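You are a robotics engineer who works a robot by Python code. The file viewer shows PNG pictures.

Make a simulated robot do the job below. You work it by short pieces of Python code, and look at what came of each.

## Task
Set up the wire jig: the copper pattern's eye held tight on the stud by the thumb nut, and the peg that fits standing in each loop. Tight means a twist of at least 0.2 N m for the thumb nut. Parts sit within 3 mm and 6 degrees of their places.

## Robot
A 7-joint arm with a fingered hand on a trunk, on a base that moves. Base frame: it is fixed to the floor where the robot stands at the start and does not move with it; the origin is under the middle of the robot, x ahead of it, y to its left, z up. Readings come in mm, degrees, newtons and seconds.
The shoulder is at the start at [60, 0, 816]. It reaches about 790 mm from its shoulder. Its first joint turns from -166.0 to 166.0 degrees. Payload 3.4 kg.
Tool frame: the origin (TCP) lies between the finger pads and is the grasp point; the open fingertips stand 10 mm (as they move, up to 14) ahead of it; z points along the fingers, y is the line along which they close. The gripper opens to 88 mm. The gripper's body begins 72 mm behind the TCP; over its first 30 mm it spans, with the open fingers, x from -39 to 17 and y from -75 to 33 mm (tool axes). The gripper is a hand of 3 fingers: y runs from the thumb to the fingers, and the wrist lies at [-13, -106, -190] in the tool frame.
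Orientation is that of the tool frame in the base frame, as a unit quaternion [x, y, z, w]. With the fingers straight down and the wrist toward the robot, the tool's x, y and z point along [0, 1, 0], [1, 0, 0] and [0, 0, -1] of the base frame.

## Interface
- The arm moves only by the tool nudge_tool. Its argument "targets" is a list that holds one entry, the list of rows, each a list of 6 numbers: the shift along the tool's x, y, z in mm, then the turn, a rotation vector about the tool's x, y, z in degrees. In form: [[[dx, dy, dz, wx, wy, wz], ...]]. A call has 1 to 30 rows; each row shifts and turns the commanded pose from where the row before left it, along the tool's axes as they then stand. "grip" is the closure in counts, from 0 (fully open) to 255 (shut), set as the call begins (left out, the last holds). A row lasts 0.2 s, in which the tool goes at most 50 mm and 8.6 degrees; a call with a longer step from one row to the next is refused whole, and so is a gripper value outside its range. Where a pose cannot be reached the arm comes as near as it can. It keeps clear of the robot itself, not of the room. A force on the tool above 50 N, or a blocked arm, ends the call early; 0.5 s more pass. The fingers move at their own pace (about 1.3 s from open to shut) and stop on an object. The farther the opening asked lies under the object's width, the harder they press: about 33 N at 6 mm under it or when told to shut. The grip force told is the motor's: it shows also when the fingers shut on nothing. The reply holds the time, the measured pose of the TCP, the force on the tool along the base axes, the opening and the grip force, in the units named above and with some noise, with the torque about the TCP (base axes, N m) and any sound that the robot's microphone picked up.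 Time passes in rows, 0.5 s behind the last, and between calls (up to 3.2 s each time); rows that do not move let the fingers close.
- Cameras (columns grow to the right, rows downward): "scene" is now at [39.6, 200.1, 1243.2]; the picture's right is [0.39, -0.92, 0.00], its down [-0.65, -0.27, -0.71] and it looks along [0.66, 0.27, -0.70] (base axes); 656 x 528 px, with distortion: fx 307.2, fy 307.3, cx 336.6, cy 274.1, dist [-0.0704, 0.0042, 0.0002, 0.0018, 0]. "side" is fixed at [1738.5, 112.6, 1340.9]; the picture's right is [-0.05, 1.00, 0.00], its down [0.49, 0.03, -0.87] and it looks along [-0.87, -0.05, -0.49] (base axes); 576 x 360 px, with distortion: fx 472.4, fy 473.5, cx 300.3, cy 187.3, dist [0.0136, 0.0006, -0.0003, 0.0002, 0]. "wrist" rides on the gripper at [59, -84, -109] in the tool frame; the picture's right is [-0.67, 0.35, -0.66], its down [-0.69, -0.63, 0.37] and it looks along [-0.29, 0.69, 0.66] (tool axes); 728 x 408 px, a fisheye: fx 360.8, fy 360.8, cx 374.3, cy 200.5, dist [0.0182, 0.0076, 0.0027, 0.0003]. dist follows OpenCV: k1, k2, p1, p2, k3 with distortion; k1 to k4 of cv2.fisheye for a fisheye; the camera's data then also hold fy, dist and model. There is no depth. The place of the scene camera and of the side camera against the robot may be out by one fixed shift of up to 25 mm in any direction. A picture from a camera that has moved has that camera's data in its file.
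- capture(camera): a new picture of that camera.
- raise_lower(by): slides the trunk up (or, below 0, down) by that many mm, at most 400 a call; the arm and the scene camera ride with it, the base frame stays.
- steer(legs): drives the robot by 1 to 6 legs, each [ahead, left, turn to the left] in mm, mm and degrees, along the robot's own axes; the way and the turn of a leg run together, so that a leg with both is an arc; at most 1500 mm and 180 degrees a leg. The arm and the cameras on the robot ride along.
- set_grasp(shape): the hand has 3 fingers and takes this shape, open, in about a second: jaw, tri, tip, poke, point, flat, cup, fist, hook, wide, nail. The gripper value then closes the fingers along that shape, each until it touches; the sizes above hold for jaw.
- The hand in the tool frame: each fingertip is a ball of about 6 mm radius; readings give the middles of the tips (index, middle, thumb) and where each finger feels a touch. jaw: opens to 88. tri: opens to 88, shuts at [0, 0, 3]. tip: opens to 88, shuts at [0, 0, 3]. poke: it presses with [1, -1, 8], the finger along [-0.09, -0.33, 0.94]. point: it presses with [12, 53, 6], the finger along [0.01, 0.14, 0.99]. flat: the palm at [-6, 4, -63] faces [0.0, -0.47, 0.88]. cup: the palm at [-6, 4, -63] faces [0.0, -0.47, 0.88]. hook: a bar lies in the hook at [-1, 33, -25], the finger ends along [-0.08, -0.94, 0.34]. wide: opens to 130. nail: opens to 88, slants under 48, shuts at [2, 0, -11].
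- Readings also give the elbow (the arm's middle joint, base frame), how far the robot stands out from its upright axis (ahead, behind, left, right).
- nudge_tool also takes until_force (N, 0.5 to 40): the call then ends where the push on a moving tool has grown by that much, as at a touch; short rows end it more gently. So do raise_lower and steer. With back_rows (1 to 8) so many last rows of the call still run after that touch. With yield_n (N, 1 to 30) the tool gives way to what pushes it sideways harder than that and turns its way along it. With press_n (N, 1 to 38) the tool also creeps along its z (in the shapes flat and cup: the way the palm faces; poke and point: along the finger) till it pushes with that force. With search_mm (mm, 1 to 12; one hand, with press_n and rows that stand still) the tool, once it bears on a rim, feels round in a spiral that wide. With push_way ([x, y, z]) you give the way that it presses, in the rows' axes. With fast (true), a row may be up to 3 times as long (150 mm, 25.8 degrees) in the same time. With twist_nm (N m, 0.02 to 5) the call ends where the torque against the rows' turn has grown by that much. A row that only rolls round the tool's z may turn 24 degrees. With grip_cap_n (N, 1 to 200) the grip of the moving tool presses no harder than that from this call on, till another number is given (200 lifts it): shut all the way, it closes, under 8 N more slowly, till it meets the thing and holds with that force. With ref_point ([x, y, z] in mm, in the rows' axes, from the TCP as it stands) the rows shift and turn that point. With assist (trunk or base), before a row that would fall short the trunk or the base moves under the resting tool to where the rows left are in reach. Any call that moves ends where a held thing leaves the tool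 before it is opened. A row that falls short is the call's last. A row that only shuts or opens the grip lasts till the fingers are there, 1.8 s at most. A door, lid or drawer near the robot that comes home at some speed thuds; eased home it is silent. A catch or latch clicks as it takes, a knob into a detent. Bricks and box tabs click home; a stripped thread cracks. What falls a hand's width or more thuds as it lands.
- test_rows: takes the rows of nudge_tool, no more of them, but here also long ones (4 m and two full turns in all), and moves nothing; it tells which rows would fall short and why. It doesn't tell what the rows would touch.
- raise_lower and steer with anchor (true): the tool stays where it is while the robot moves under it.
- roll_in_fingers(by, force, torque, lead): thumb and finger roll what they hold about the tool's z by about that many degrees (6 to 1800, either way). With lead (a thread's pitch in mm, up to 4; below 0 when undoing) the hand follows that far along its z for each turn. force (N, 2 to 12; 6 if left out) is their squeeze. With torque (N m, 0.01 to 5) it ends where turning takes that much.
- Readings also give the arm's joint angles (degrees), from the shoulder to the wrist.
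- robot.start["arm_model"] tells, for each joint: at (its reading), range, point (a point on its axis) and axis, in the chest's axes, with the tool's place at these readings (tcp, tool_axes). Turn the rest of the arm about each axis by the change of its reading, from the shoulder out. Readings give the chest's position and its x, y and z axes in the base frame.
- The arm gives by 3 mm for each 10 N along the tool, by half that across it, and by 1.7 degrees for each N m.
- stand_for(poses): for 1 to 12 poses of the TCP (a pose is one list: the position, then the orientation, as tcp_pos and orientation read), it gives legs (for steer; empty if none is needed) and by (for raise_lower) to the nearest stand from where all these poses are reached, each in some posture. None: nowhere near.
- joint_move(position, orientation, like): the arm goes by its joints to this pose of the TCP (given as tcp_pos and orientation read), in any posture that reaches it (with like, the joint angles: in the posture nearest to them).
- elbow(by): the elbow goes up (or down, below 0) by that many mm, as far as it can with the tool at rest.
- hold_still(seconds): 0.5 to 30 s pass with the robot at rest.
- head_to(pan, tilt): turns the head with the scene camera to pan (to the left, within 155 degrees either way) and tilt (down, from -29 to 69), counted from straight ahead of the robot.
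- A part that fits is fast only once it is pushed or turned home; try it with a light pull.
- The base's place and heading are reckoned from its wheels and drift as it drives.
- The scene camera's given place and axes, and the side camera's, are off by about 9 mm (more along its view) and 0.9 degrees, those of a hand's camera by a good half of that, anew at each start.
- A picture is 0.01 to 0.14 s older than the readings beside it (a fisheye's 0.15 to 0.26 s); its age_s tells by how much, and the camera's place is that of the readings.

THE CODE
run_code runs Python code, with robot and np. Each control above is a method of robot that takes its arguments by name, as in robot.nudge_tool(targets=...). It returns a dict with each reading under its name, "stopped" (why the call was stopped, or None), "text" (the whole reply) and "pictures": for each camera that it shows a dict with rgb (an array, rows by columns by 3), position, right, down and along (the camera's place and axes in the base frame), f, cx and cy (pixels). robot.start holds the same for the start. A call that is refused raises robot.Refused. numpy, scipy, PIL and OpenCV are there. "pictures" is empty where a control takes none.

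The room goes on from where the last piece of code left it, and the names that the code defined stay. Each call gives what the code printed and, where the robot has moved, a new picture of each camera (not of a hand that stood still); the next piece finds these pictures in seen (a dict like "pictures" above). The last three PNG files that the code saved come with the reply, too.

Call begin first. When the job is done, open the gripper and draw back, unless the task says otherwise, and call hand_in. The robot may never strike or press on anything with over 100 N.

Request:
begin()

```text
The code runs in /workdir/runs/start0.
clock: 0.0
tcp_pos: [428.8, -159.5, 1096.2]
orientation: [0.706, 0.708, 0.0, 0.0]
force: [0.6, -0.5, 0.7]
moment: [-0.01, -0.04, 0.02]
grip_width: 87.6
gripper_force: 0.0
shape: jaw
fingertips: [[5.1, 48.8, 1.4], [-9.5, 49.8, 2.4], [0.2, -50.6, 1.2]]
joint angles: [27.2, 14.8, -10.0, 35.2, 23.6, 97.9, -26.1]
elbow: [144.8, -50.9, 1061.2]
trunk travel left (down, up): [-289.0, 301.0]
robot x, y, heading: [-0.8, 1.3, -0.0]
stands out: [493.0, 245.0, 264.0, 237.0]
chest position: [-0.6, 0.3, 815.3]
chest axes: [[1.0, 0.0, 0.0004], [0.0, 1.0, -0.0003], [-0.0004, 0.0003, 1.0]]
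head pan, tilt: [22.7, 44.7]
at 0 s; pictures: scene, wrist, side
```

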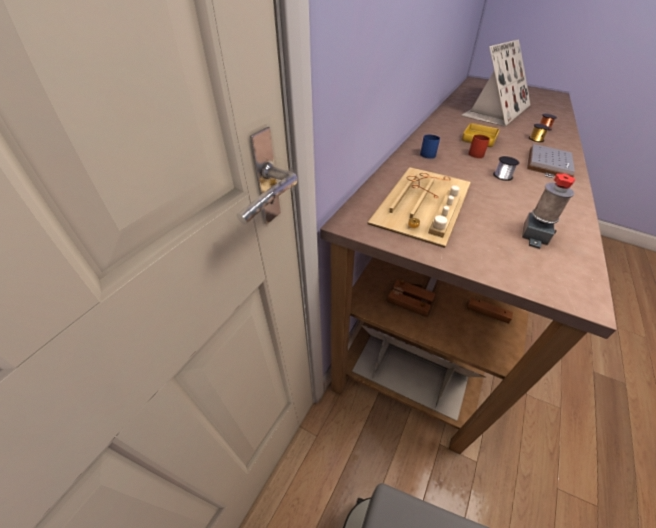

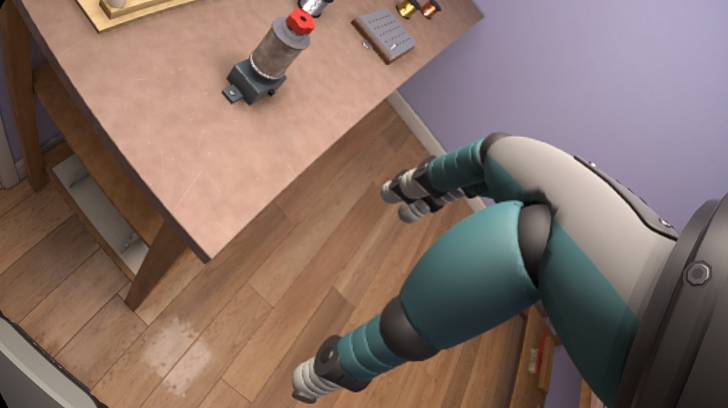

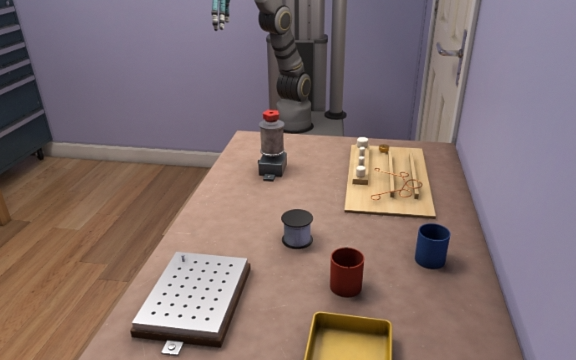

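```python
import cv2, json
from PIL import Image
print(robot.start.keys())
print(robot.start['arm_model'])
P=robot.start['pictures']
for k,v in P.items():
    print(k,{a:b for a,b in v.items() if a!='rgb'})
def crop(p,box,s,name):
    im=Image.fromarray(np.asarray(p['rgb']).astype(np.uint8)).crop(box)
    im=im.resize((int(im.width*s),int(im.height*s)),Image.BICUBIC); im.save(name)
crop(P['scene'],(350,100,600,260),5,'a.png')
crop(P['side'],(320,120,460,230),8,'b.png')
crop(P['side'],(110,230,270,360),7,'c.png')
```

```text
dict_keys(['stopped', 'text', 'clock', 'tcp_pos', 'orientation', 'force', 'moment', 'grip_width', 'gripper_force', 'shape', 'fingertips', 'joint angles', 'elbow', 'trunk travel left (down, up)', 'robot x, y, heading', 'stands out', 'chest position', 'chest axes', 'head pan, tilt', 'pictures', 'arm_model'])
{'at': [27.24, 14.79, -10.02, 35.2, 23.6, 97.91, -26.1], 'range': [[-164.0, 164.0], [-84.0, 118.0], [-147.0, 147.0], [2.0, 147.0], [-164.0, 164.0], [-115.0, 115.0], [-172.0, 172.0]], 'point': [[60.3, -0.2, -153.2], [60.3, -0.2, 0.3], [78.1, -9.4, 75.8], [145.8, -50.9, 243.4], [191.3, -80.1, 333.6], [323.9, -172.2, 469.8], [366.0, -172.1, 413.9]], 'axis': [[-0.0004, 0.0003, -1.0], [0.4577, 0.8891, 0.0001], [0.2274, -0.1171, 0.9667], [0.6002, 0.7986, -0.0445], [0.6279, -0.436, 0.6447], [0.3516, 0.8979, 0.2648], [0.6014, 0.0001, -0.799]], 'slides': [False, False, False, False, False, False, False], 'tcp': [429.7, -159.4, 280.0], 'tool_axes': [[0.0001, 1.0, 0.0002], [1.0, -0.0001, -0.0006], [-0.0006, 0.0002, -1.0]]}
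scene {'position': array([  39.6,  200.1, 1243.2]), 'right': array([ 3.858e-01, -9.226e-01,  4.000e-04]), 'down': array([-0.6481, -0.2713, -0.7116]), 'along': array([ 0.6566,  0.2743, -0.7026]), 'f': 307.2, 'cx': 336.6, 'cy': 274.1, 'fy': 307.3, 'dist': array([-0.0704,  0.0042,  0.0002,  0.0018,  0.    ]), 'model': 'radial', 'age_s': 0.051}
wrist {'position': array([ 345.7,  -98.9, 1206. ]), 'right': array([ 0.3498, -0.6696,  0.6552]), 'down': array([-0.6302, -0.6856, -0.3642]), 'along': array([ 0.6931, -0.2855, -0.6618]), 'f': 360.8, 'cx': 374.3, 'cy': 200.5, 'fy': 360.8, 'dist': array([0.0182, 0.0076, 0.0027, 0.0003]), 'model': 'fisheye', 'age_s': 0.18}
side {'position': array([1738.5,  112.6, 1340.9]), 'right': array([-0.0532,  0.9986,  0.    ]), 'down': array([ 0.489 ,  0.026 , -0.8719]), 'along': array([-0.8706, -0.0464, -0.4897]), 'f': 472.4, 'cx': 300.3, 'cy': 187.3, 'fy': 473.5, 'dist': array([ 0.0136,  0.0006, -0.0003,  0.0002,  0.    ]), 'model': 'radial', 'age_s': 0.027}
at 0 s; pictures: a.png, b.png, c.png
```

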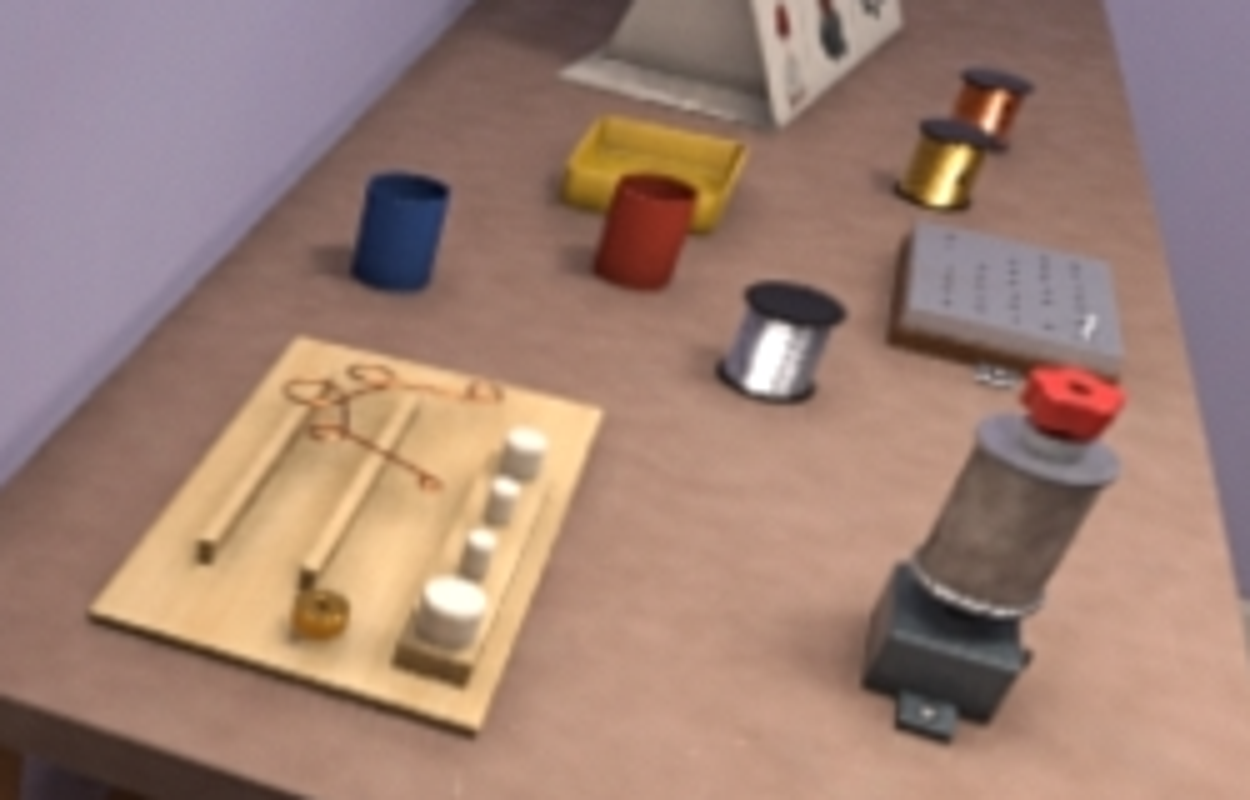

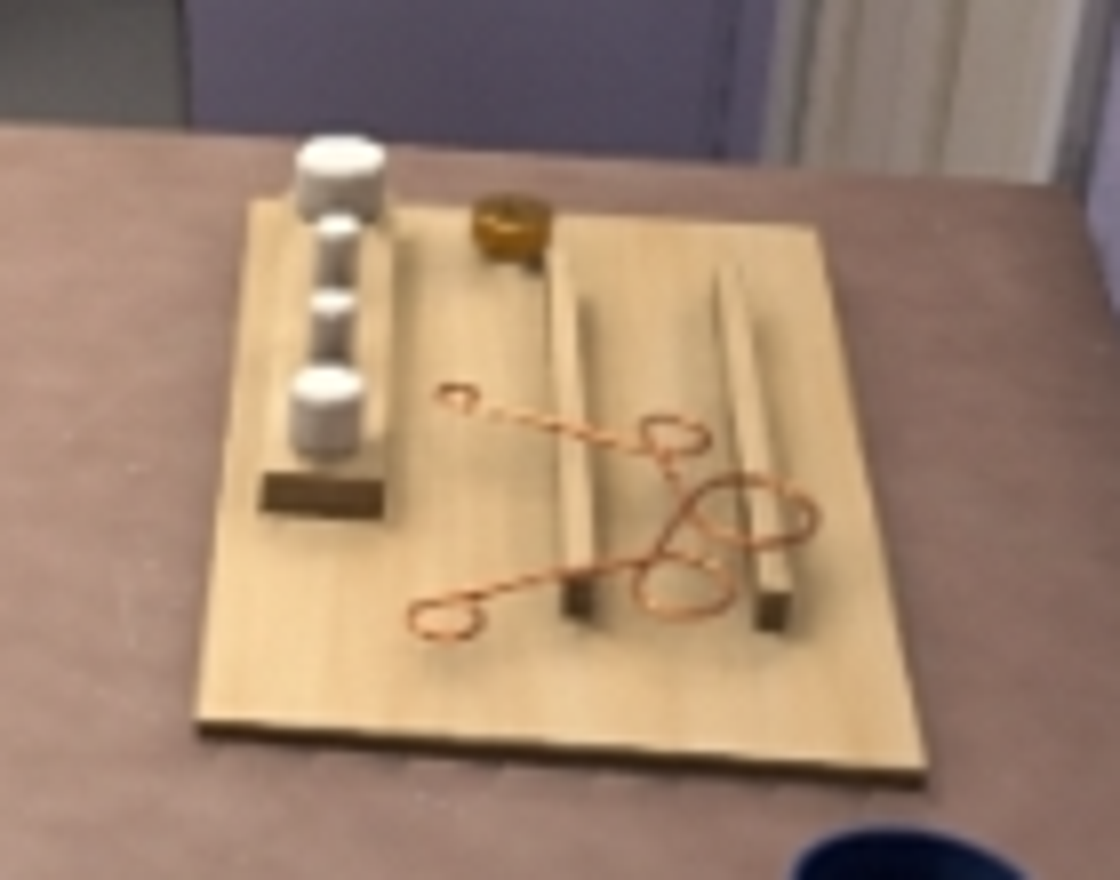

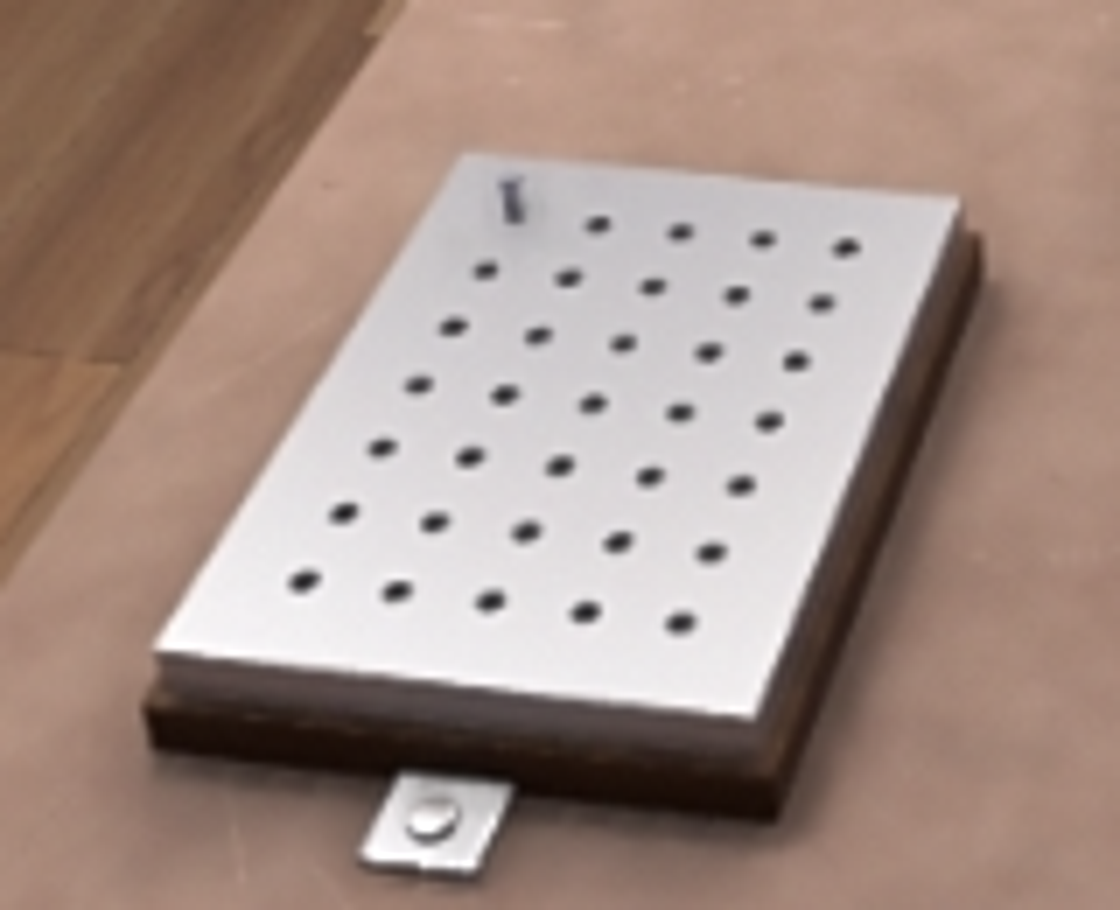

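```python
from scipy.spatial.transform import Rotation as Rot
from scipy.optimize import least_squares
np.set_printoptions(precision=2,suppress=True,linewidth=160)
def camR(p):
    M=np.array([p['right'],p['down'],p['along']],float).T
    U,_,Vt=np.linalg.svd(M); return U@Vt
def Kmat(p): return np.array([[p['f'],0,p['cx']],[0,p['fy'],p['cy']],[0,0,1.]])
def rayc(p,uv):
    uv=np.array(uv,float).reshape(-1,1,2)
    if p['model']=='fisheye':
        x=(uv[:,0,0]-p['cx'])/p['f']; y=(uv[:,0,1]-p['cy'])/p['fy']
        td=np.hypot(x,y); k=p['dist']; t=td.copy()
        for _ in range(10):
            f=t*(1+k[0]*t**2+k[1]*t**4+k[2]*t**6+k[3]*t**8)-td
            t-=f/(1+3*k[0]*t**2+5*k[1]*t**4+7*k[2]*t**6+9*k[3]*t**8)
        s=np.sin(t)/np.maximum(td,1e-9)
        return np.c_[x*s,y*s,np.cos(t)]
    n=cv2.undistortPoints(uv,Kmat(p),np.array(p['dist'],float)).reshape(-1,2)
    d=np.c_[n,np.ones(len(n))]; return d/np.linalg.norm(d,axis=1)[:,None]
def ray(p,uv): return rayc(p,uv)@camR(p).T
def projc(p,c):
    c=np.atleast_2d(c)
    if p['model']=='fisheye':
        r=np.hypot(c[:,0],c[:,1]); t=np.arctan2(r,c[:,2]); k=p['dist']
        td=t*(1+k[0]*t**2+k[1]*t**4+k[2]*t**6+k[3]*t**8); s=td/np.maximum(r,1e-9)
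        return np.c_[p['cx']+p['f']*c[:,0]*s,p['cy']+p['fy']*c[:,1]*s]
    x=c[:,0]/c[:,2];y=c[:,1]/c[:,2];k1,k2,p1,p2,k3=p['dist'];r2=x*x+y*y
    g=1+k1*r2+k2*r2**2+k3*r2**3
    return np.c_[p['cx']+p['f']*(x*g+2*p1*x*y+p2*(r2+2*x*x)),p['cy']+p['fy']*(y*g+p1*(r2+2*y*y)+2*p2*x*y)]
def proj(p,X): return projc(p,(np.atleast_2d(X)-p['position'])@camR(p))
def onz(p,uv,z):
    d=ray(p,uv); return p['position']+d*((z-p['position'][2])/d[:,2])[:,None]
def tri(obs):
    A=np.zeros((3,3));b=np.zeros(3)
    for p,uv in obs:
        d=ray(p,uv)[0];M=np.eye(3)-np.outer(d,d);A+=M;b+=M@p['position']
    X=np.linalg.solve(A,b)
    return X,[float(np.linalg.norm(proj(p,X)[0]-uv)) for p,uv in obs]
sc=lambda x,y:(350+x/5-.5,100+y/5-.5)
sb=lambda x,y:(320+x/8-.5,120+y/8-.5)
s3=lambda x,y:(110+x/7-.5,230+y/7-.5)
for n,a,b in [('tray NL',sc(92,610),sb(818,228)),('tray NR',sc(478,728),sb(250,200)),('tray FR',sc(603,410),sb(197,718)),('tray FL',sc(298,337),sb(925,768)),('nut',sc(321,602),sb(512,210)),('bigpeg',sc(455,595),sb(341,152)),('jig NR',sc(1120,355),s3(463,153)),('jig NL',sc(903,308),s3(960,198)),('jig FL',sc(917,226),s3(757,715)),('jig FR',sc(1108,262),s3(157,650)),('knob',sc(1075,385),(271,113)),('table NR',(615,330),(237,131)),('table NL',(320,229),(456,142))]:
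    print(n,*tri([(P['scene'],a),(P['side'],b)]))
```

```text
tray NL [612.96 363.33 831.92] [1.0520179520576751, 0.9833588237038443]
tray NR [595.7  183.09 830.73] [0.6461604111694698, 0.5102600942394209]
tray FR [916.26 157.68 829.86] [0.2394631183419645, 0.321057826402906]
tray FL [932.53 337.66 831.19] [0.18394691215097156, 0.2879492392916167]
nut [636.93 263.01 847.38] [0.5801865054623365, 0.5219998585315859]
bigpeg [637.05 207.75 866.13] [0.7758435844304084, 0.6595156821939162]
jig NR [1097.7  -133.98  847.32] [0.7529332406764284, 1.1257351256019241]
jig NL [1107.24   -9.45  846.18] [0.86856352786408, 1.4271371826993333]
jig FL [1269.31  -26.76  843.23] [0.3112986121573598, 0.6896606320452293]
jig FR [1261.41 -149.94  845.97] [0.5581524566522769, 1.1342559505932426]
knob [735.46  -7.61 966.35] [0.5387952823469243, 0.4157790806712075]
table NR [ 494.27 -135.14  819.95] [0.3165814455142888, 0.16156418123693805]
table NL [555.89 461.79 823.84] [2.348896414168463, 2.127190676863678]
at 0 s; pictures: none, as the robot has not moved
```

```python
def save(p,name,s=1,box=None):
    im=Image.fromarray(np.asarray(p['rgb']).astype(np.uint8))
    if box: im=im.crop(box)
    if s!=1: im=im.resize((int(im.width*s),int(im.height*s)),Image.BICUBIC)
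    im.save(name)
L=[]
for i,(a,t) in enumerate([(-25,45),(-80,50),(-20,69)]):
    r=robot.head_to(pan=a,tilt=t)
    print(r['pictures'].keys())
    p=robot.capture(camera='scene')['pictures']['scene']; L.append(p); save(p,f'h{i}.png',1.5)
print(r['text'])
```

```text
dict_keys([])
dict_keys([])
dict_keys([])
clock: 4.9
tcp_pos: [428.8, -159.5, 1096.2]
orientation: [0.706, 0.708, 0.0, 0.0]
force: [0.2, -0.3, 0.1]
moment: [0.02, 0.0, -0.01]
grip_width: 87.6
gripper_force: 0.1
shape: jaw
fingertips: [[5.1, 48.8, 1.4], [-9.5, 49.8, 2.4], [0.2, -50.6, 1.2]]
joint angles: [27.2, 14.8, -10.0, 35.2, 23.6, 97.9, -26.1]
elbow: [144.8, -50.9, 1061.2]
trunk travel left (down, up): [-289.0, 301.0]
robot x, y, heading: [-0.8, 1.3, -0.0]
stands out: [493.0, 245.0, 237.0, 237.0]
chest position: [-0.6, 0.3, 815.3]
chest axes: [[1.0, 0.0, 0.0004], [0.0, 1.0, -0.0003], [-0.0004, 0.0003, 1.0]]
head pan, tilt: [-20.0, 68.7]
at 5 s; pictures: scene, wrist, side, h0.png, h1.png, h2.png
```

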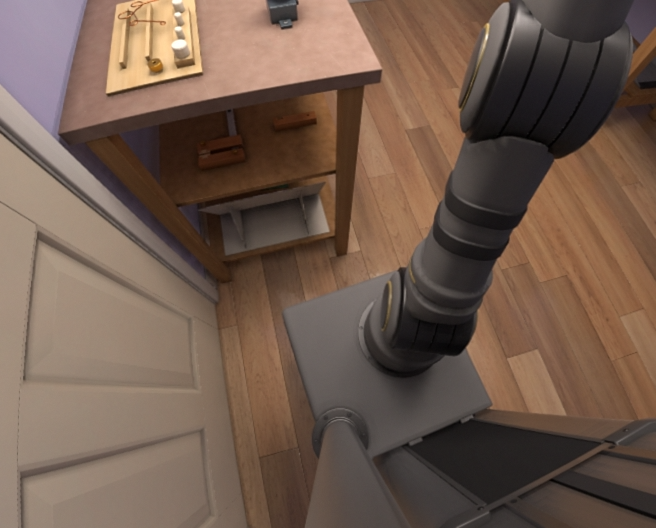

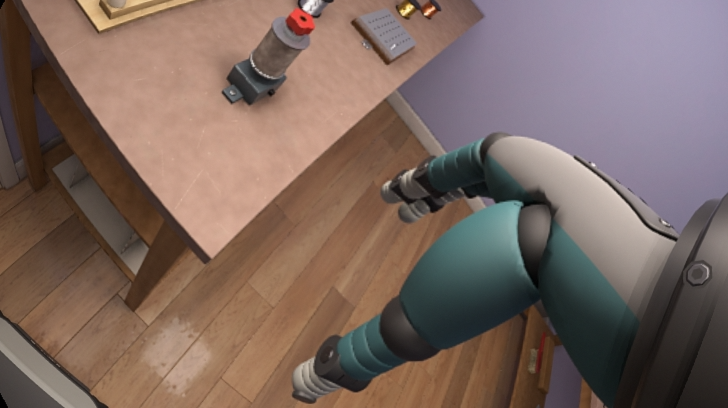

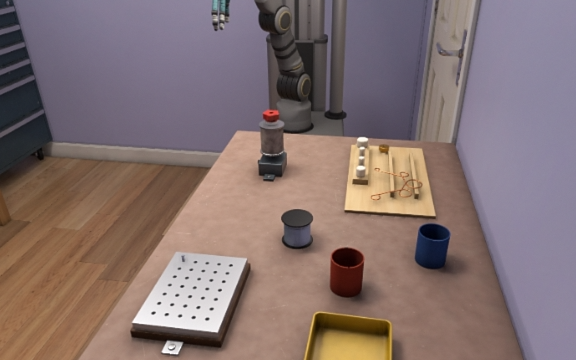

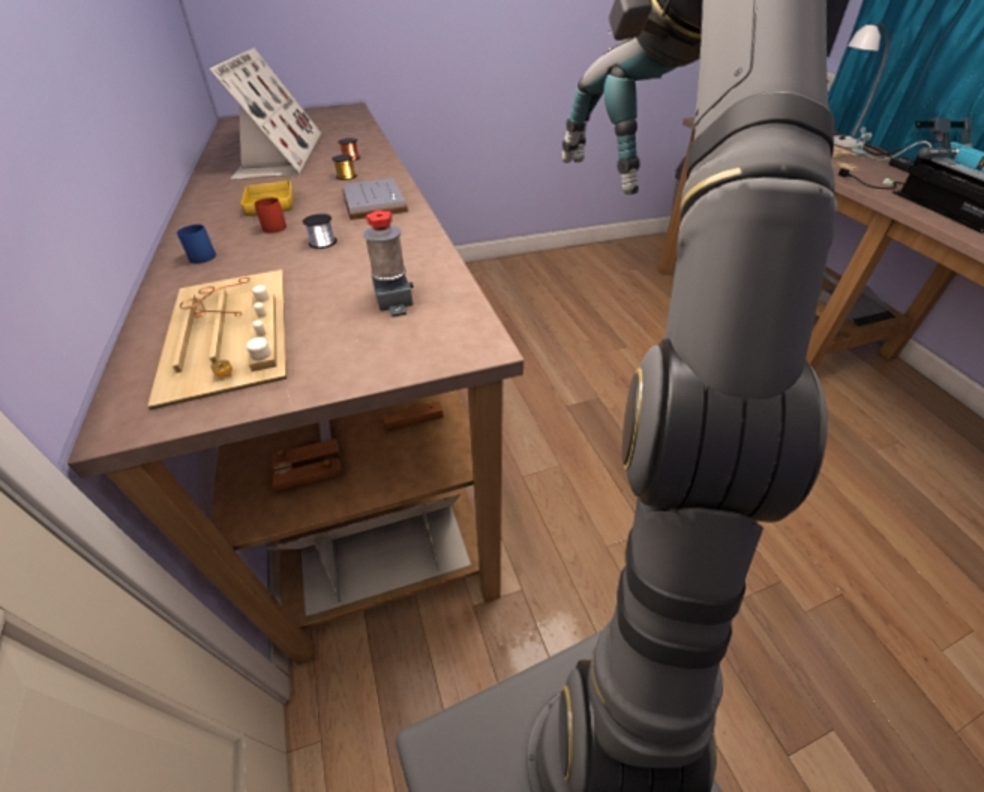

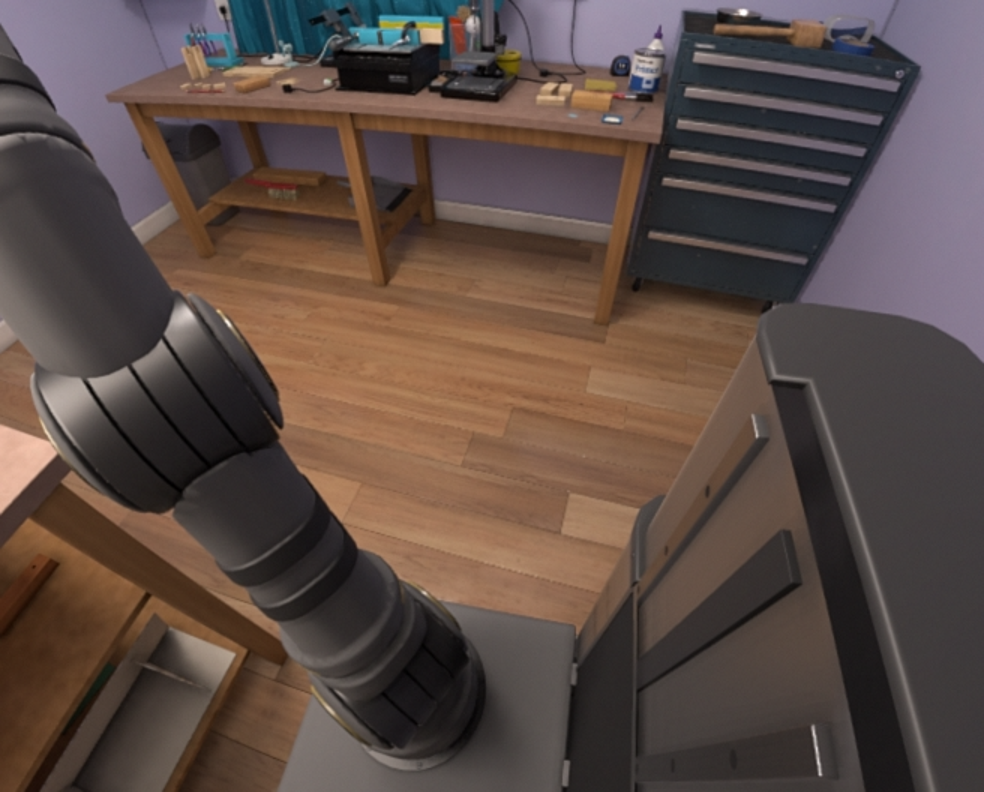

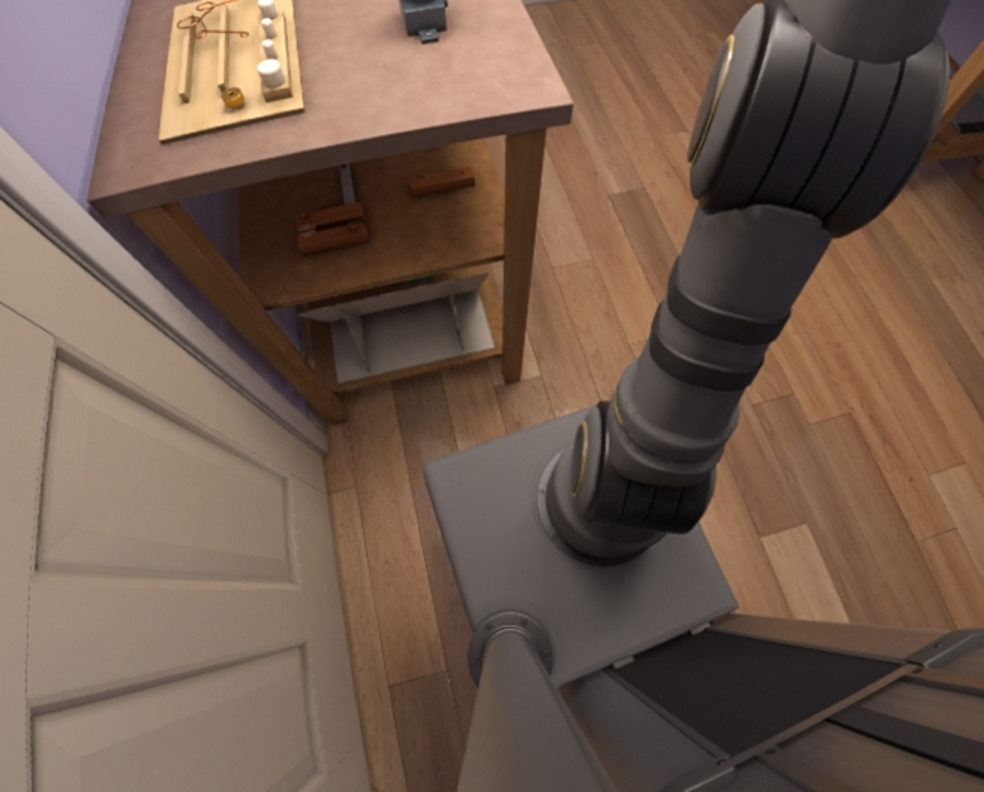

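```python
print(onz(L[2],[(426/1.5,468/1.5),(737/1.5,608/1.5),(590/1.5,408/1.5)],663))
print('table edge',onz(L[0],[(522/1.5,362/1.5),(365/1.5,103/1.5),(68/1.5,463/1.5),(218/1.5,118/1.5)],822))
print('leg',onz(L[0],[(492/1.5,600/1.5)],0))
print('other bench',onz(L[1],[(600/1.5,325/1.5),(380/1.5,285/1.5),(205/1.5,257/1.5)],0))
def Rdown(yaw):
    # yaw: heading of tool y (wrist->fingers) in base, deg
    a=np.radians(yaw); y=np.array([np.cos(a),np.sin(a),0]); z=np.array([0,0,-1.]); return np.array([np.cross(y,z),y,z]).T
def pose(p,R): return [float(x) for x in p]+[float(x) for x in Rot.from_matrix(R).as_quat()]
print(Rdown(0))
for ya,yb in [(85,85),(110,40),(120,30),(100,20)]:
    ps=[pose((637,263,845),Rdown(ya)),pose((637,207,860),Rdown(ya)),pose((830,270,845),Rdown(ya)),pose((1110,-120,855),Rdown(yb)),pose((1230,-40,855),Rdown(yb))]
    print(ya,yb,robot.stand_for(poses=ps)['text'])
```

```text
[[ 167.23  176.83  663.  ]
 [-104.81  -99.64  663.  ]
 [ 170.9   -41.04  663.  ]]
table edge [[ 500.57 -130.17  822.  ]
 [2455.   -319.35  822.  ]
 [ 566.89  467.17  822.  ]
 [2565.43  304.29  822.  ]]
leg [[520.03 -72.72   0.  ]]
other bench [[ -170.36 -1493.15     0.  ]
 [  838.47 -1610.04     0.  ]
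 [ 1849.34 -1717.37     0.  ]]
[[-0.  1.  0.]
 [ 1.  0.  0.]
 [ 0.  0. -1.]]
85 85 legs: None
by: None
110 40 legs: None
by: None
120 30 legs: None
by: None
100 20 legs: None
by: None
at 5 s; pictures: scene, wrist, side
```

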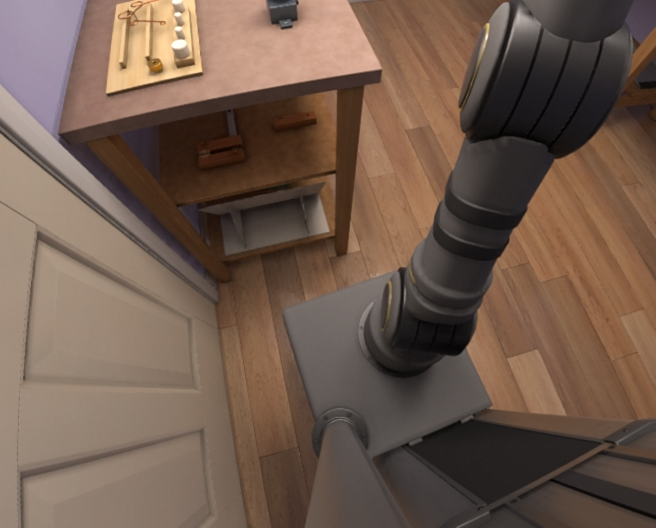

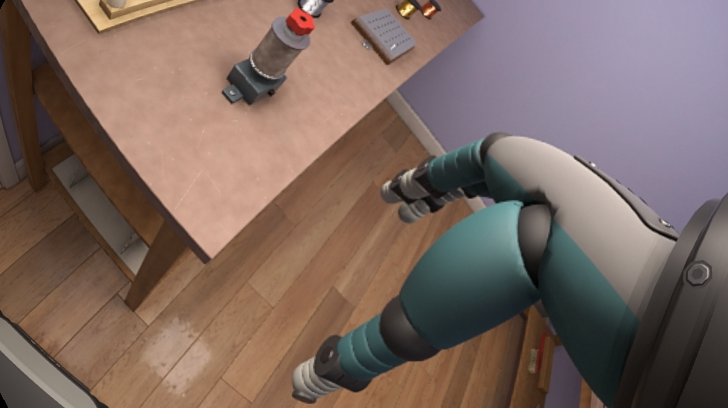

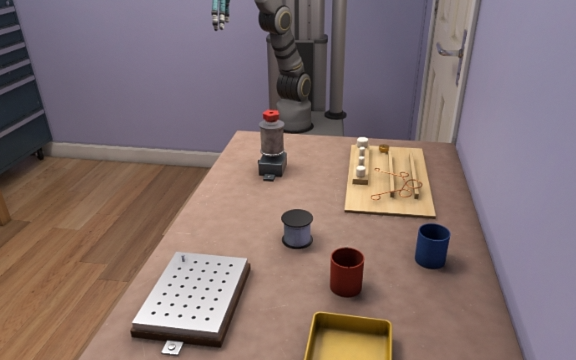

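```python
AM=robot.start['arm_model']
AX=np.array(AM['axis']);AX/=np.linalg.norm(AX,axis=1)[:,None];PT=np.array(AM['point']);Q0=np.array(AM['at']);RNG=np.array(AM['range'])
def fk(q):
    R=np.eye(3);t=np.zeros(3);pts=[]
    for i in range(7):
        pts.append(R@PT[i]+t)
        Ri=Rot.from_rotvec(AX[i]*np.radians(q[i]-Q0[i])).as_matrix()
        t=t+R@(PT[i]-Ri@PT[i]);R=R@Ri
    return R@np.array(AM['tcp'])+t,R@np.array(AM['tool_axes']).T,np.array(pts)
def ik(p,R,q0,w=0.02):
    def f(q):
        a,b,_=fk(q); return np.r_[a-p,5*np.degrees(Rot.from_matrix(b@R.T).as_rotvec()),w*(q-q0)]
    s=least_squares(f,np.clip(q0,RNG[:,0]+1,RNG[:,1]-1),bounds=(RNG[:,0],RNG[:,1]))
    return s.x,np.linalg.norm(s.fun[:6])
TH=np.radians(-5.5);U=np.array([np.cos(TH),np.sin(TH),0]);V=np.array([-np.sin(TH),np.cos(TH),0]);O=np.array([500,-130,0.])
uv=lambda X:np.array([(np.array(X)-O)@U,(np.array(X)-O)@V,X[2]])
items=dict(nut=(637,263,845),peg=(637,207,860),pat=(830,270,845),stud=(1110,-120,855),far=(1230,-40,855),knob=(735,-8,966))
for k,x in items.items(): print(k,uv(x))
for u0 in (200,380):
  for zs in (1000,1100):
    print('stand',u0,zs)
    for k,x in items.items():
        if k=='knob':continue
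        a=uv(x); p=np.array([a[1]+230,-(a[0]-u0),a[2]-zs]); yaw=np.degrees(np.arctan2(p[1],p[0]-60))
        q,e=ik(p,Rdown(yaw),np.array([-yaw,40,0,60,0,60,0.]))
        print(k,p,round(yaw),q,round(e,1),fk(q)[2][3])
```

```text
nut [ 98.7  404.32 845.  ]
peg [104.07 348.58 860.  ]
pat [290.14 429.79 845.  ]
stud [606.23  68.42 855.  ]
far [718.01 159.55 855.  ]
knob [222.22 143.96 966.  ]
stand 200 1000
nut [ 634.32  101.3  -155.  ] 10 [-7.58 41.17  1.31 81.48  0.46 20.34 -2.1 ] 0.0 [255.74  26.53 173.68]
peg [ 578.58   95.93 -140.  ] 10 [-7.22 28.57  1.9  99.09  0.81 15.35 -2.61] 0.0 [213.6   20.29 212.55]
pat [ 659.79  -90.14 -155.  ] -9 [10.7  46.34  1.1  72.59  0.46 24.06 -2.01] 0.0 [268.81 -38.94 155.21]
stud [ 298.42 -406.23 -145.  ] -60 [ 64.86  19.04   3.57 114.8    1.4    9.19  -3.58] 0.0 [ 112.2  -105.48  235.24]
far [ 389.55 -518.01 -145.  ] -58 [59.64 47.18  1.04 69.15  0.54 26.66 -2.04] 0.0 [ 169.27 -184.8   152.04]
stand 200 1100
nut [ 634.32  101.3  -255.  ] 10 [-7.33 53.79  1.66 80.3  -0.48  8.91 -1.69] 0.0 [288.66  30.13 126.4 ]
peg [ 578.58   95.93 -240.  ] 10 [-7.03 42.13  2.13 99.05 -1.03  1.83 -1.34] 0.0 [258.77  25.47 170.36]
pat [ 659.79  -90.14 -255.  ] -9 [10.93 58.45  1.48 71.31 -0.21 13.23 -1.84] 0.0 [295.98 -44.83 107.25]
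stud [ 298.42 -406.23 -245.  ] -60 [ 63.89  34.86   2.5  114.41  -2.08  -6.25  -0.58] 0.0 [ 139.65 -158.44  194.31]
far [ 389.55 -518.01 -245.  ] -58 [59.88 58.69  1.44 68.67 -0.06 15.63 -1.95] 0.0 [ 181.71 -207.6   106.22]
stand 380 1000
nut [ 634.32  281.3  -155.  ] 26 [-24.34  55.12   0.8   57.17   0.44  30.7   -1.82] 0.0 [272.59  96.29 121.05]
peg [ 578.58  275.93 -140.  ] 28 [-25.74  40.6    1.16  79.42   0.56  22.98  -2.09] 0.0 [236.13  85.22 175.66]
pat [ 659.79   89.86 -155.  ] 9 [-6.39 46.35  1.08 72.58  0.45 24.07 -1.99] 0.0 [271.    24.   155.18]
stud [ 298.42 -226.23 -145.  ] -43 [ 29.77  -7.24 -16.74 147.     1.46   3.5   -5.03] 4.6 [ 55.33  -8.69 262.75]
far [ 389.55 -338.01 -145.  ] -46 [ 50.9   19.21   3.49 114.54   1.36   9.27  -3.52] 0.0 [136.47 -90.47 234.88]
stand 380 1100
nut [ 634.32  281.3  -255.  ] 26 [-24.19  66.7    1.11  55.57   0.12  20.73  -1.9 ] 0.0 [290.54 103.9   71.78]
peg [ 578.58  275.93 -240.  ] 28 [-25.44  52.49   1.59  79.38  -0.29  11.14  -1.77] 0.0 [265.28  98.26 131.64]
pat [ 659.79   89.86 -255.  ] 9 [-6.16 58.46  1.46 71.3  -0.21 13.24 -1.82] 0.0 [298.69  26.36 107.23]
stud [ 298.42 -226.23 -245.  ] -43 [ 47.18  18.33   0.34 147.    -5.22 -22.12   2.08] 2.8 [138.37 -84.02 236.64]
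far [ 389.55 -338.01 -245.  ] -46 [ 49.97  35.     2.46 114.15  -2.04  -6.12  -0.59] 0.0 [ 175.63 -135.11  193.89]
at 5 s; pictures: none, as the robot has not moved
```

```python
S={}
def upd(r):
    global S
    S=r; return r
def brief(r=None):
    r=r or S
    print('stop',r['stopped'],'| tcp',r['tcp_pos'],'F',r['force'],'M',r['moment'],'w',r['grip_width'],'gf',r['gripper_force'],'q',r['joint angles'])
r=upd(robot.raise_lower(by=230));brief()
r=upd(robot.steer(legs=[[0,-557,0],[760,0,0],[0,0,84.5]]));print(r['text'])
r=upd(robot.head_to(pan=-10,tilt=62))
```

```text
stop None | tcp [427.9, -158.0, 1326.0] F [0.3, 0.0, 0.6] M [-0.01, 0.0, -0.01] w 87.7 gf 0.0 q [27.9, 14.9, -9.0, 34.8, 23.3, 98.1, -26.0]
clock: 18.6
tcp_pos: [972.3, -164.9, 1326.0]
orientation: [0.07, 0.998, 0.0, 0.001]
force: [-0.3, 1.8, -0.5]
moment: [0.01, -0.02, 0.01]
grip_width: 87.7
gripper_force: 0.0
shape: jaw
fingertips: [[5.1, 48.8, 1.4], [-9.5, 49.8, 2.4], [0.2, -50.6, 1.2]]
joint angles: [27.9, 15.1, -9.1, 34.5, 23.3, 98.2, -25.9]
elbow: [826.7, -431.0, 1287.5]
trunk travel left (down, up): [-519.0, 71.0]
robot x, y, heading: [756.1, -566.4, 81.9]
stands out: [493.0, 262.0, 259.0, 258.0]
chest position: [756.0, -568.2, 1044.9]
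chest axes: [[0.1386, 0.9904, 0.0004], [-0.9904, 0.1386, -0.0003], [-0.0003, -0.0004, 1.0]]
head pan, tilt: [-20.0, 68.7]
at 20 s; pictures: scene, wrist, side
```

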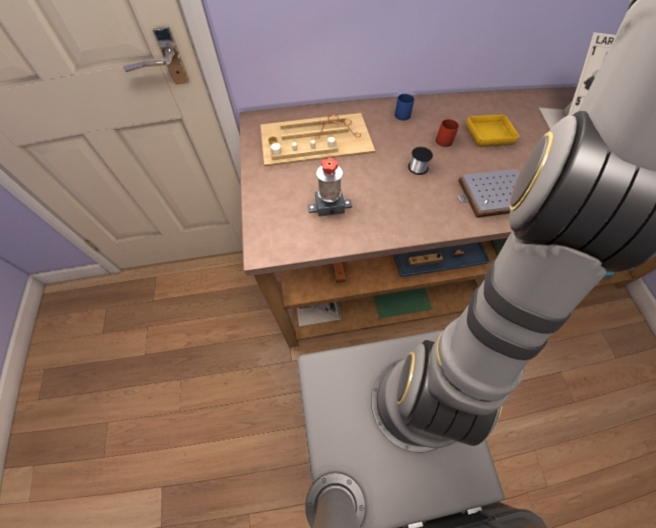

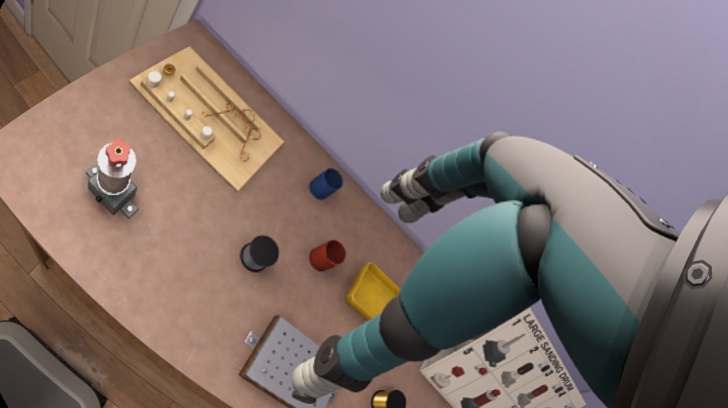

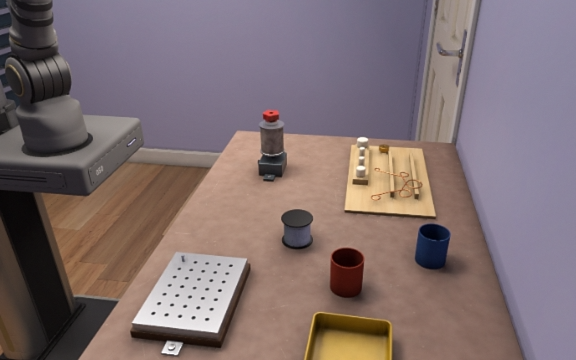

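```python
p=seen['scene']
E=onz(p,[(244,269),(508,232),(239,112)],822);print(E)
print('leg',onz(p,[(293,346)],0))
print('tray',onz(p,[(263,164),(375,151),(362,113),(260,123)],831))
d=E[1]-E[0];print(np.degrees(np.arctan2(d[1],d[0])))
n=np.array([-d[1],d[0],0])/np.linalg.norm(d);print((E[0]-np.array([756,-566,822]))@n,(np.array([756,-566,822])-E[0])@d/np.linalg.norm(d))
save(p,'a.png',3,(220,80,540,360))
```

```text
[[ 517.98 -133.    822.  ]
 [1168.28 -233.14  822.  ]
 [ 600.06  467.29  822.  ]]
leg [[ 537.35 -100.68    0.  ]]
tray [[628.72 184.2  831.  ]
 [950.06 133.97 831.  ]
 [977.74 315.87 831.  ]
 [655.27 371.39 831.  ]]
-8.75459545571945
391.72847315247895 301.14701312407703
at 20 s; pictures: a.png
```

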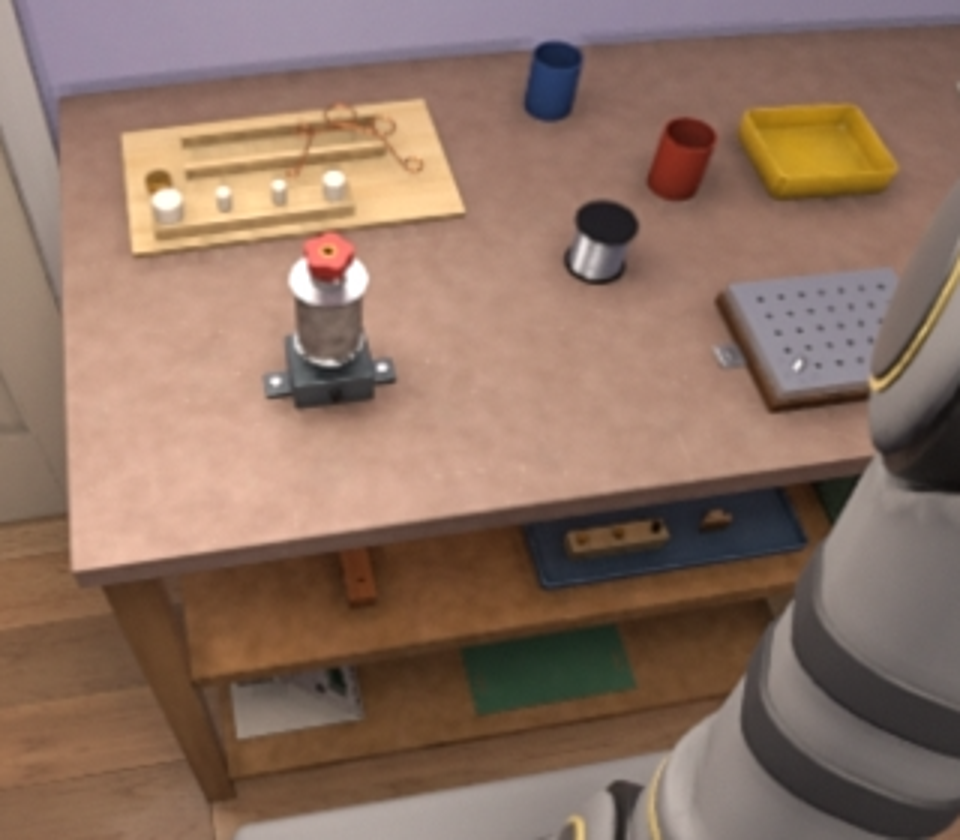

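```python
r=upd(robot.steer(legs=[[140,0,0]]));print(r['text'])
def cur(r=None):
    r=r or S
    return np.array(r['tcp_pos'],float),Rot.from_quat(r['orientation']).as_matrix()
def rows_to(p1,R1,p0=None,R0=None,step=30,astep=6):
    if p0 is None: p0,R0=cur()
    p1=np.array(p1,float); rv=Rot.from_matrix(R0.T@R1).as_rotvec()
    n=int(max(1,np.ceil(np.linalg.norm(p1-p0)/step),np.ceil(np.degrees(np.linalg.norm(rv))/astep)))
    rows=[];R=R0.copy();dR=Rot.from_rotvec(rv/n).as_matrix()
    for i in range(n):
        rows.append([float(x) for x in np.r_[R.T@(p1-p0)/n,np.degrees(rv/n)]]);R=R@dR
    return rows
def go(p1,R1=None,step=30,astep=6,test=True,**kw):
    if R1 is None:R1=cur()[1]
    rows=rows_to(p1,R1,step=step,astep=astep)
    for i in range(0,len(rows),30):
        r=upd(robot.nudge_tool(targets=[rows[i:i+30]],**kw))
        if r['stopped']: print('STOPPED',r['stopped']);break
    return r
def test(p1,R1):
    print(robot.test_rows(targets=[rows_to(p1,R1,step=100,astep=20)])['text'])
def snap(cam='wrist'):
    r=robot.capture(camera=cam); p=dict(r['pictures'][cam]); return p
test((850,230,1050),Rdown(85))
r=robot.capture(camera='wrist');print(r.keys(), r['text'])
```

```text
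clock: 21.4
tcp_pos: [991.7, -27.6, 1326.0]
orientation: [0.07, 0.998, 0.0, 0.001]
force: [0.3, 0.0, 0.1]
moment: [-0.02, -0.03, -0.01]
grip_width: 87.7
gripper_force: 0.0
shape: jaw
fingertips: [[5.1, 48.8, 1.4], [-9.5, 49.8, 2.4], [0.2, -50.6, 1.2]]
joint angles: [27.9, 15.1, -9.1, 34.5, 23.3, 98.2, -25.9]
elbow: [846.6, -291.3, 1286.6]
trunk travel left (down, up): [-519.0, 71.0]
robot x, y, heading: [776.1, -428.2, 82.0]
stands out: [493.0, 270.0, 257.0, 259.0]
chest position: [774.0, -430.3, 1045.6]
chest axes: [[0.1395, 0.9902, 0.0002], [-0.9902, 0.1395, -0.0003], [-0.0003, -0.0002, 1.0]]
head pan, tilt: [-10.1, 62.0]
every row is in reach
fingertips at the last pose, as now bent (base frame): [[850.0, 280.0, 1049.0], [864.0, 280.0, 1048.0], [846.0, 181.0, 1050.0]]
dict_keys(['stopped', 'text', 'taken', 'pictures']) taken
at 21 s; pictures: scene, wrist, side
```

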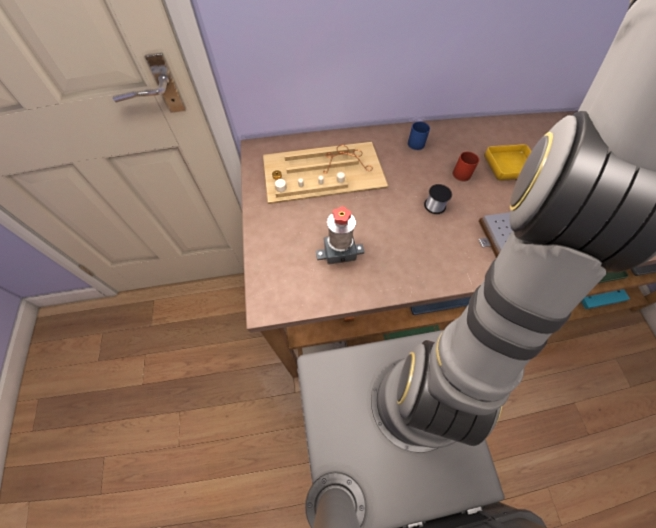

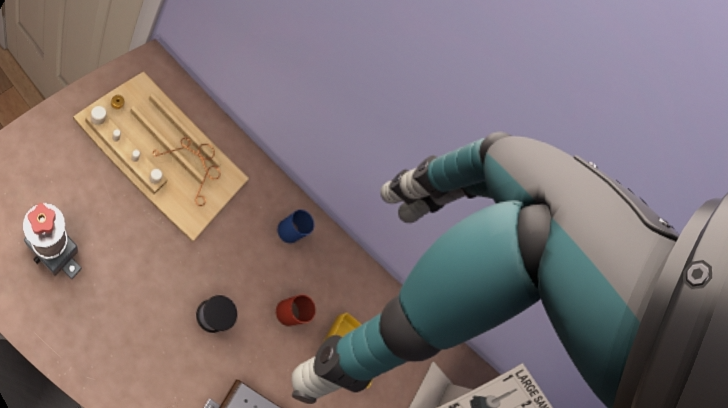

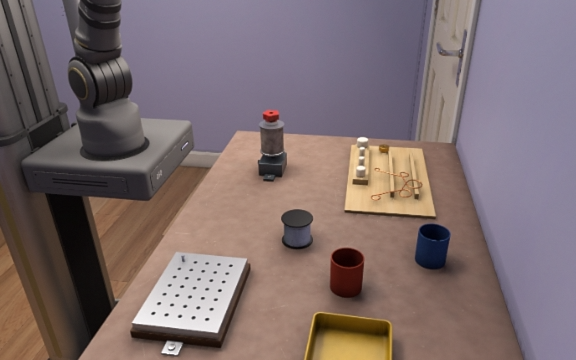

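```python
test((1200,-110,1000),Rdown(35))
go((1200,-110,1100),Rdown(35));brief()
go((1200,-110,970),Rdown(35));brief()
print(S['text'])
```

```text
every row is in reach
fingertips at the last pose, as now bent (base frame): [[1238.0, -77.0, 998.0], [1246.0, -88.0, 997.0], [1159.0, -138.0, 999.0]]
stop None | tcp [1202.3, -108.6, 1099.0] F [0.2, -0.5, 0.8] M [0.0, -0.01, -0.02] w 87.7 gf 0.0 q [35.0, 10.4, -20.3, 87.8, 11.2, 46.2, -12.2]
stop None | tcp [1198.4, -109.8, 970.6] F [-0.2, 0.0, 0.1] M [0.0, 0.01, -0.02] w 87.7 gf 0.0 q [37.1, 15.5, -17.3, 105.7, 18.6, 23.3, -19.4]
clock: 26.2
tcp_pos: [1198.4, -109.8, 970.6]
orientation: [0.467, 0.884, 0.002, 0.0]
force: [-0.2, 0.0, 0.1]
moment: [0.0, 0.01, -0.02]
grip_width: 87.7
gripper_force: 0.0
shape: jaw
fingertips: [[5.1, 48.8, 1.4], [-9.5, 49.8, 2.4], [0.2, -50.6, 1.2]]
joint angles: [37.1, 15.5, -17.3, 105.7, 18.6, 23.3, -19.4]
elbow: [862.5, -307.3, 1290.1]
joints allow a turn about the tool's z of: [130.0, -120.0]
trunk travel left (down, up): [-519.0, 71.0]
robot x, y, heading: [776.1, -428.3, 82.0]
stands out: [421.0, 270.0, 257.0, 434.0]
chest position: [774.2, -430.7, 1045.6]
chest axes: [[0.1395, 0.9902, 0.0005], [-0.9902, 0.1395, -0.0001], [-0.0001, -0.0004, 1.0]]
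head pan, tilt: [-10.1, 62.0]
at 26 s; pictures: scene, wrist, side
```

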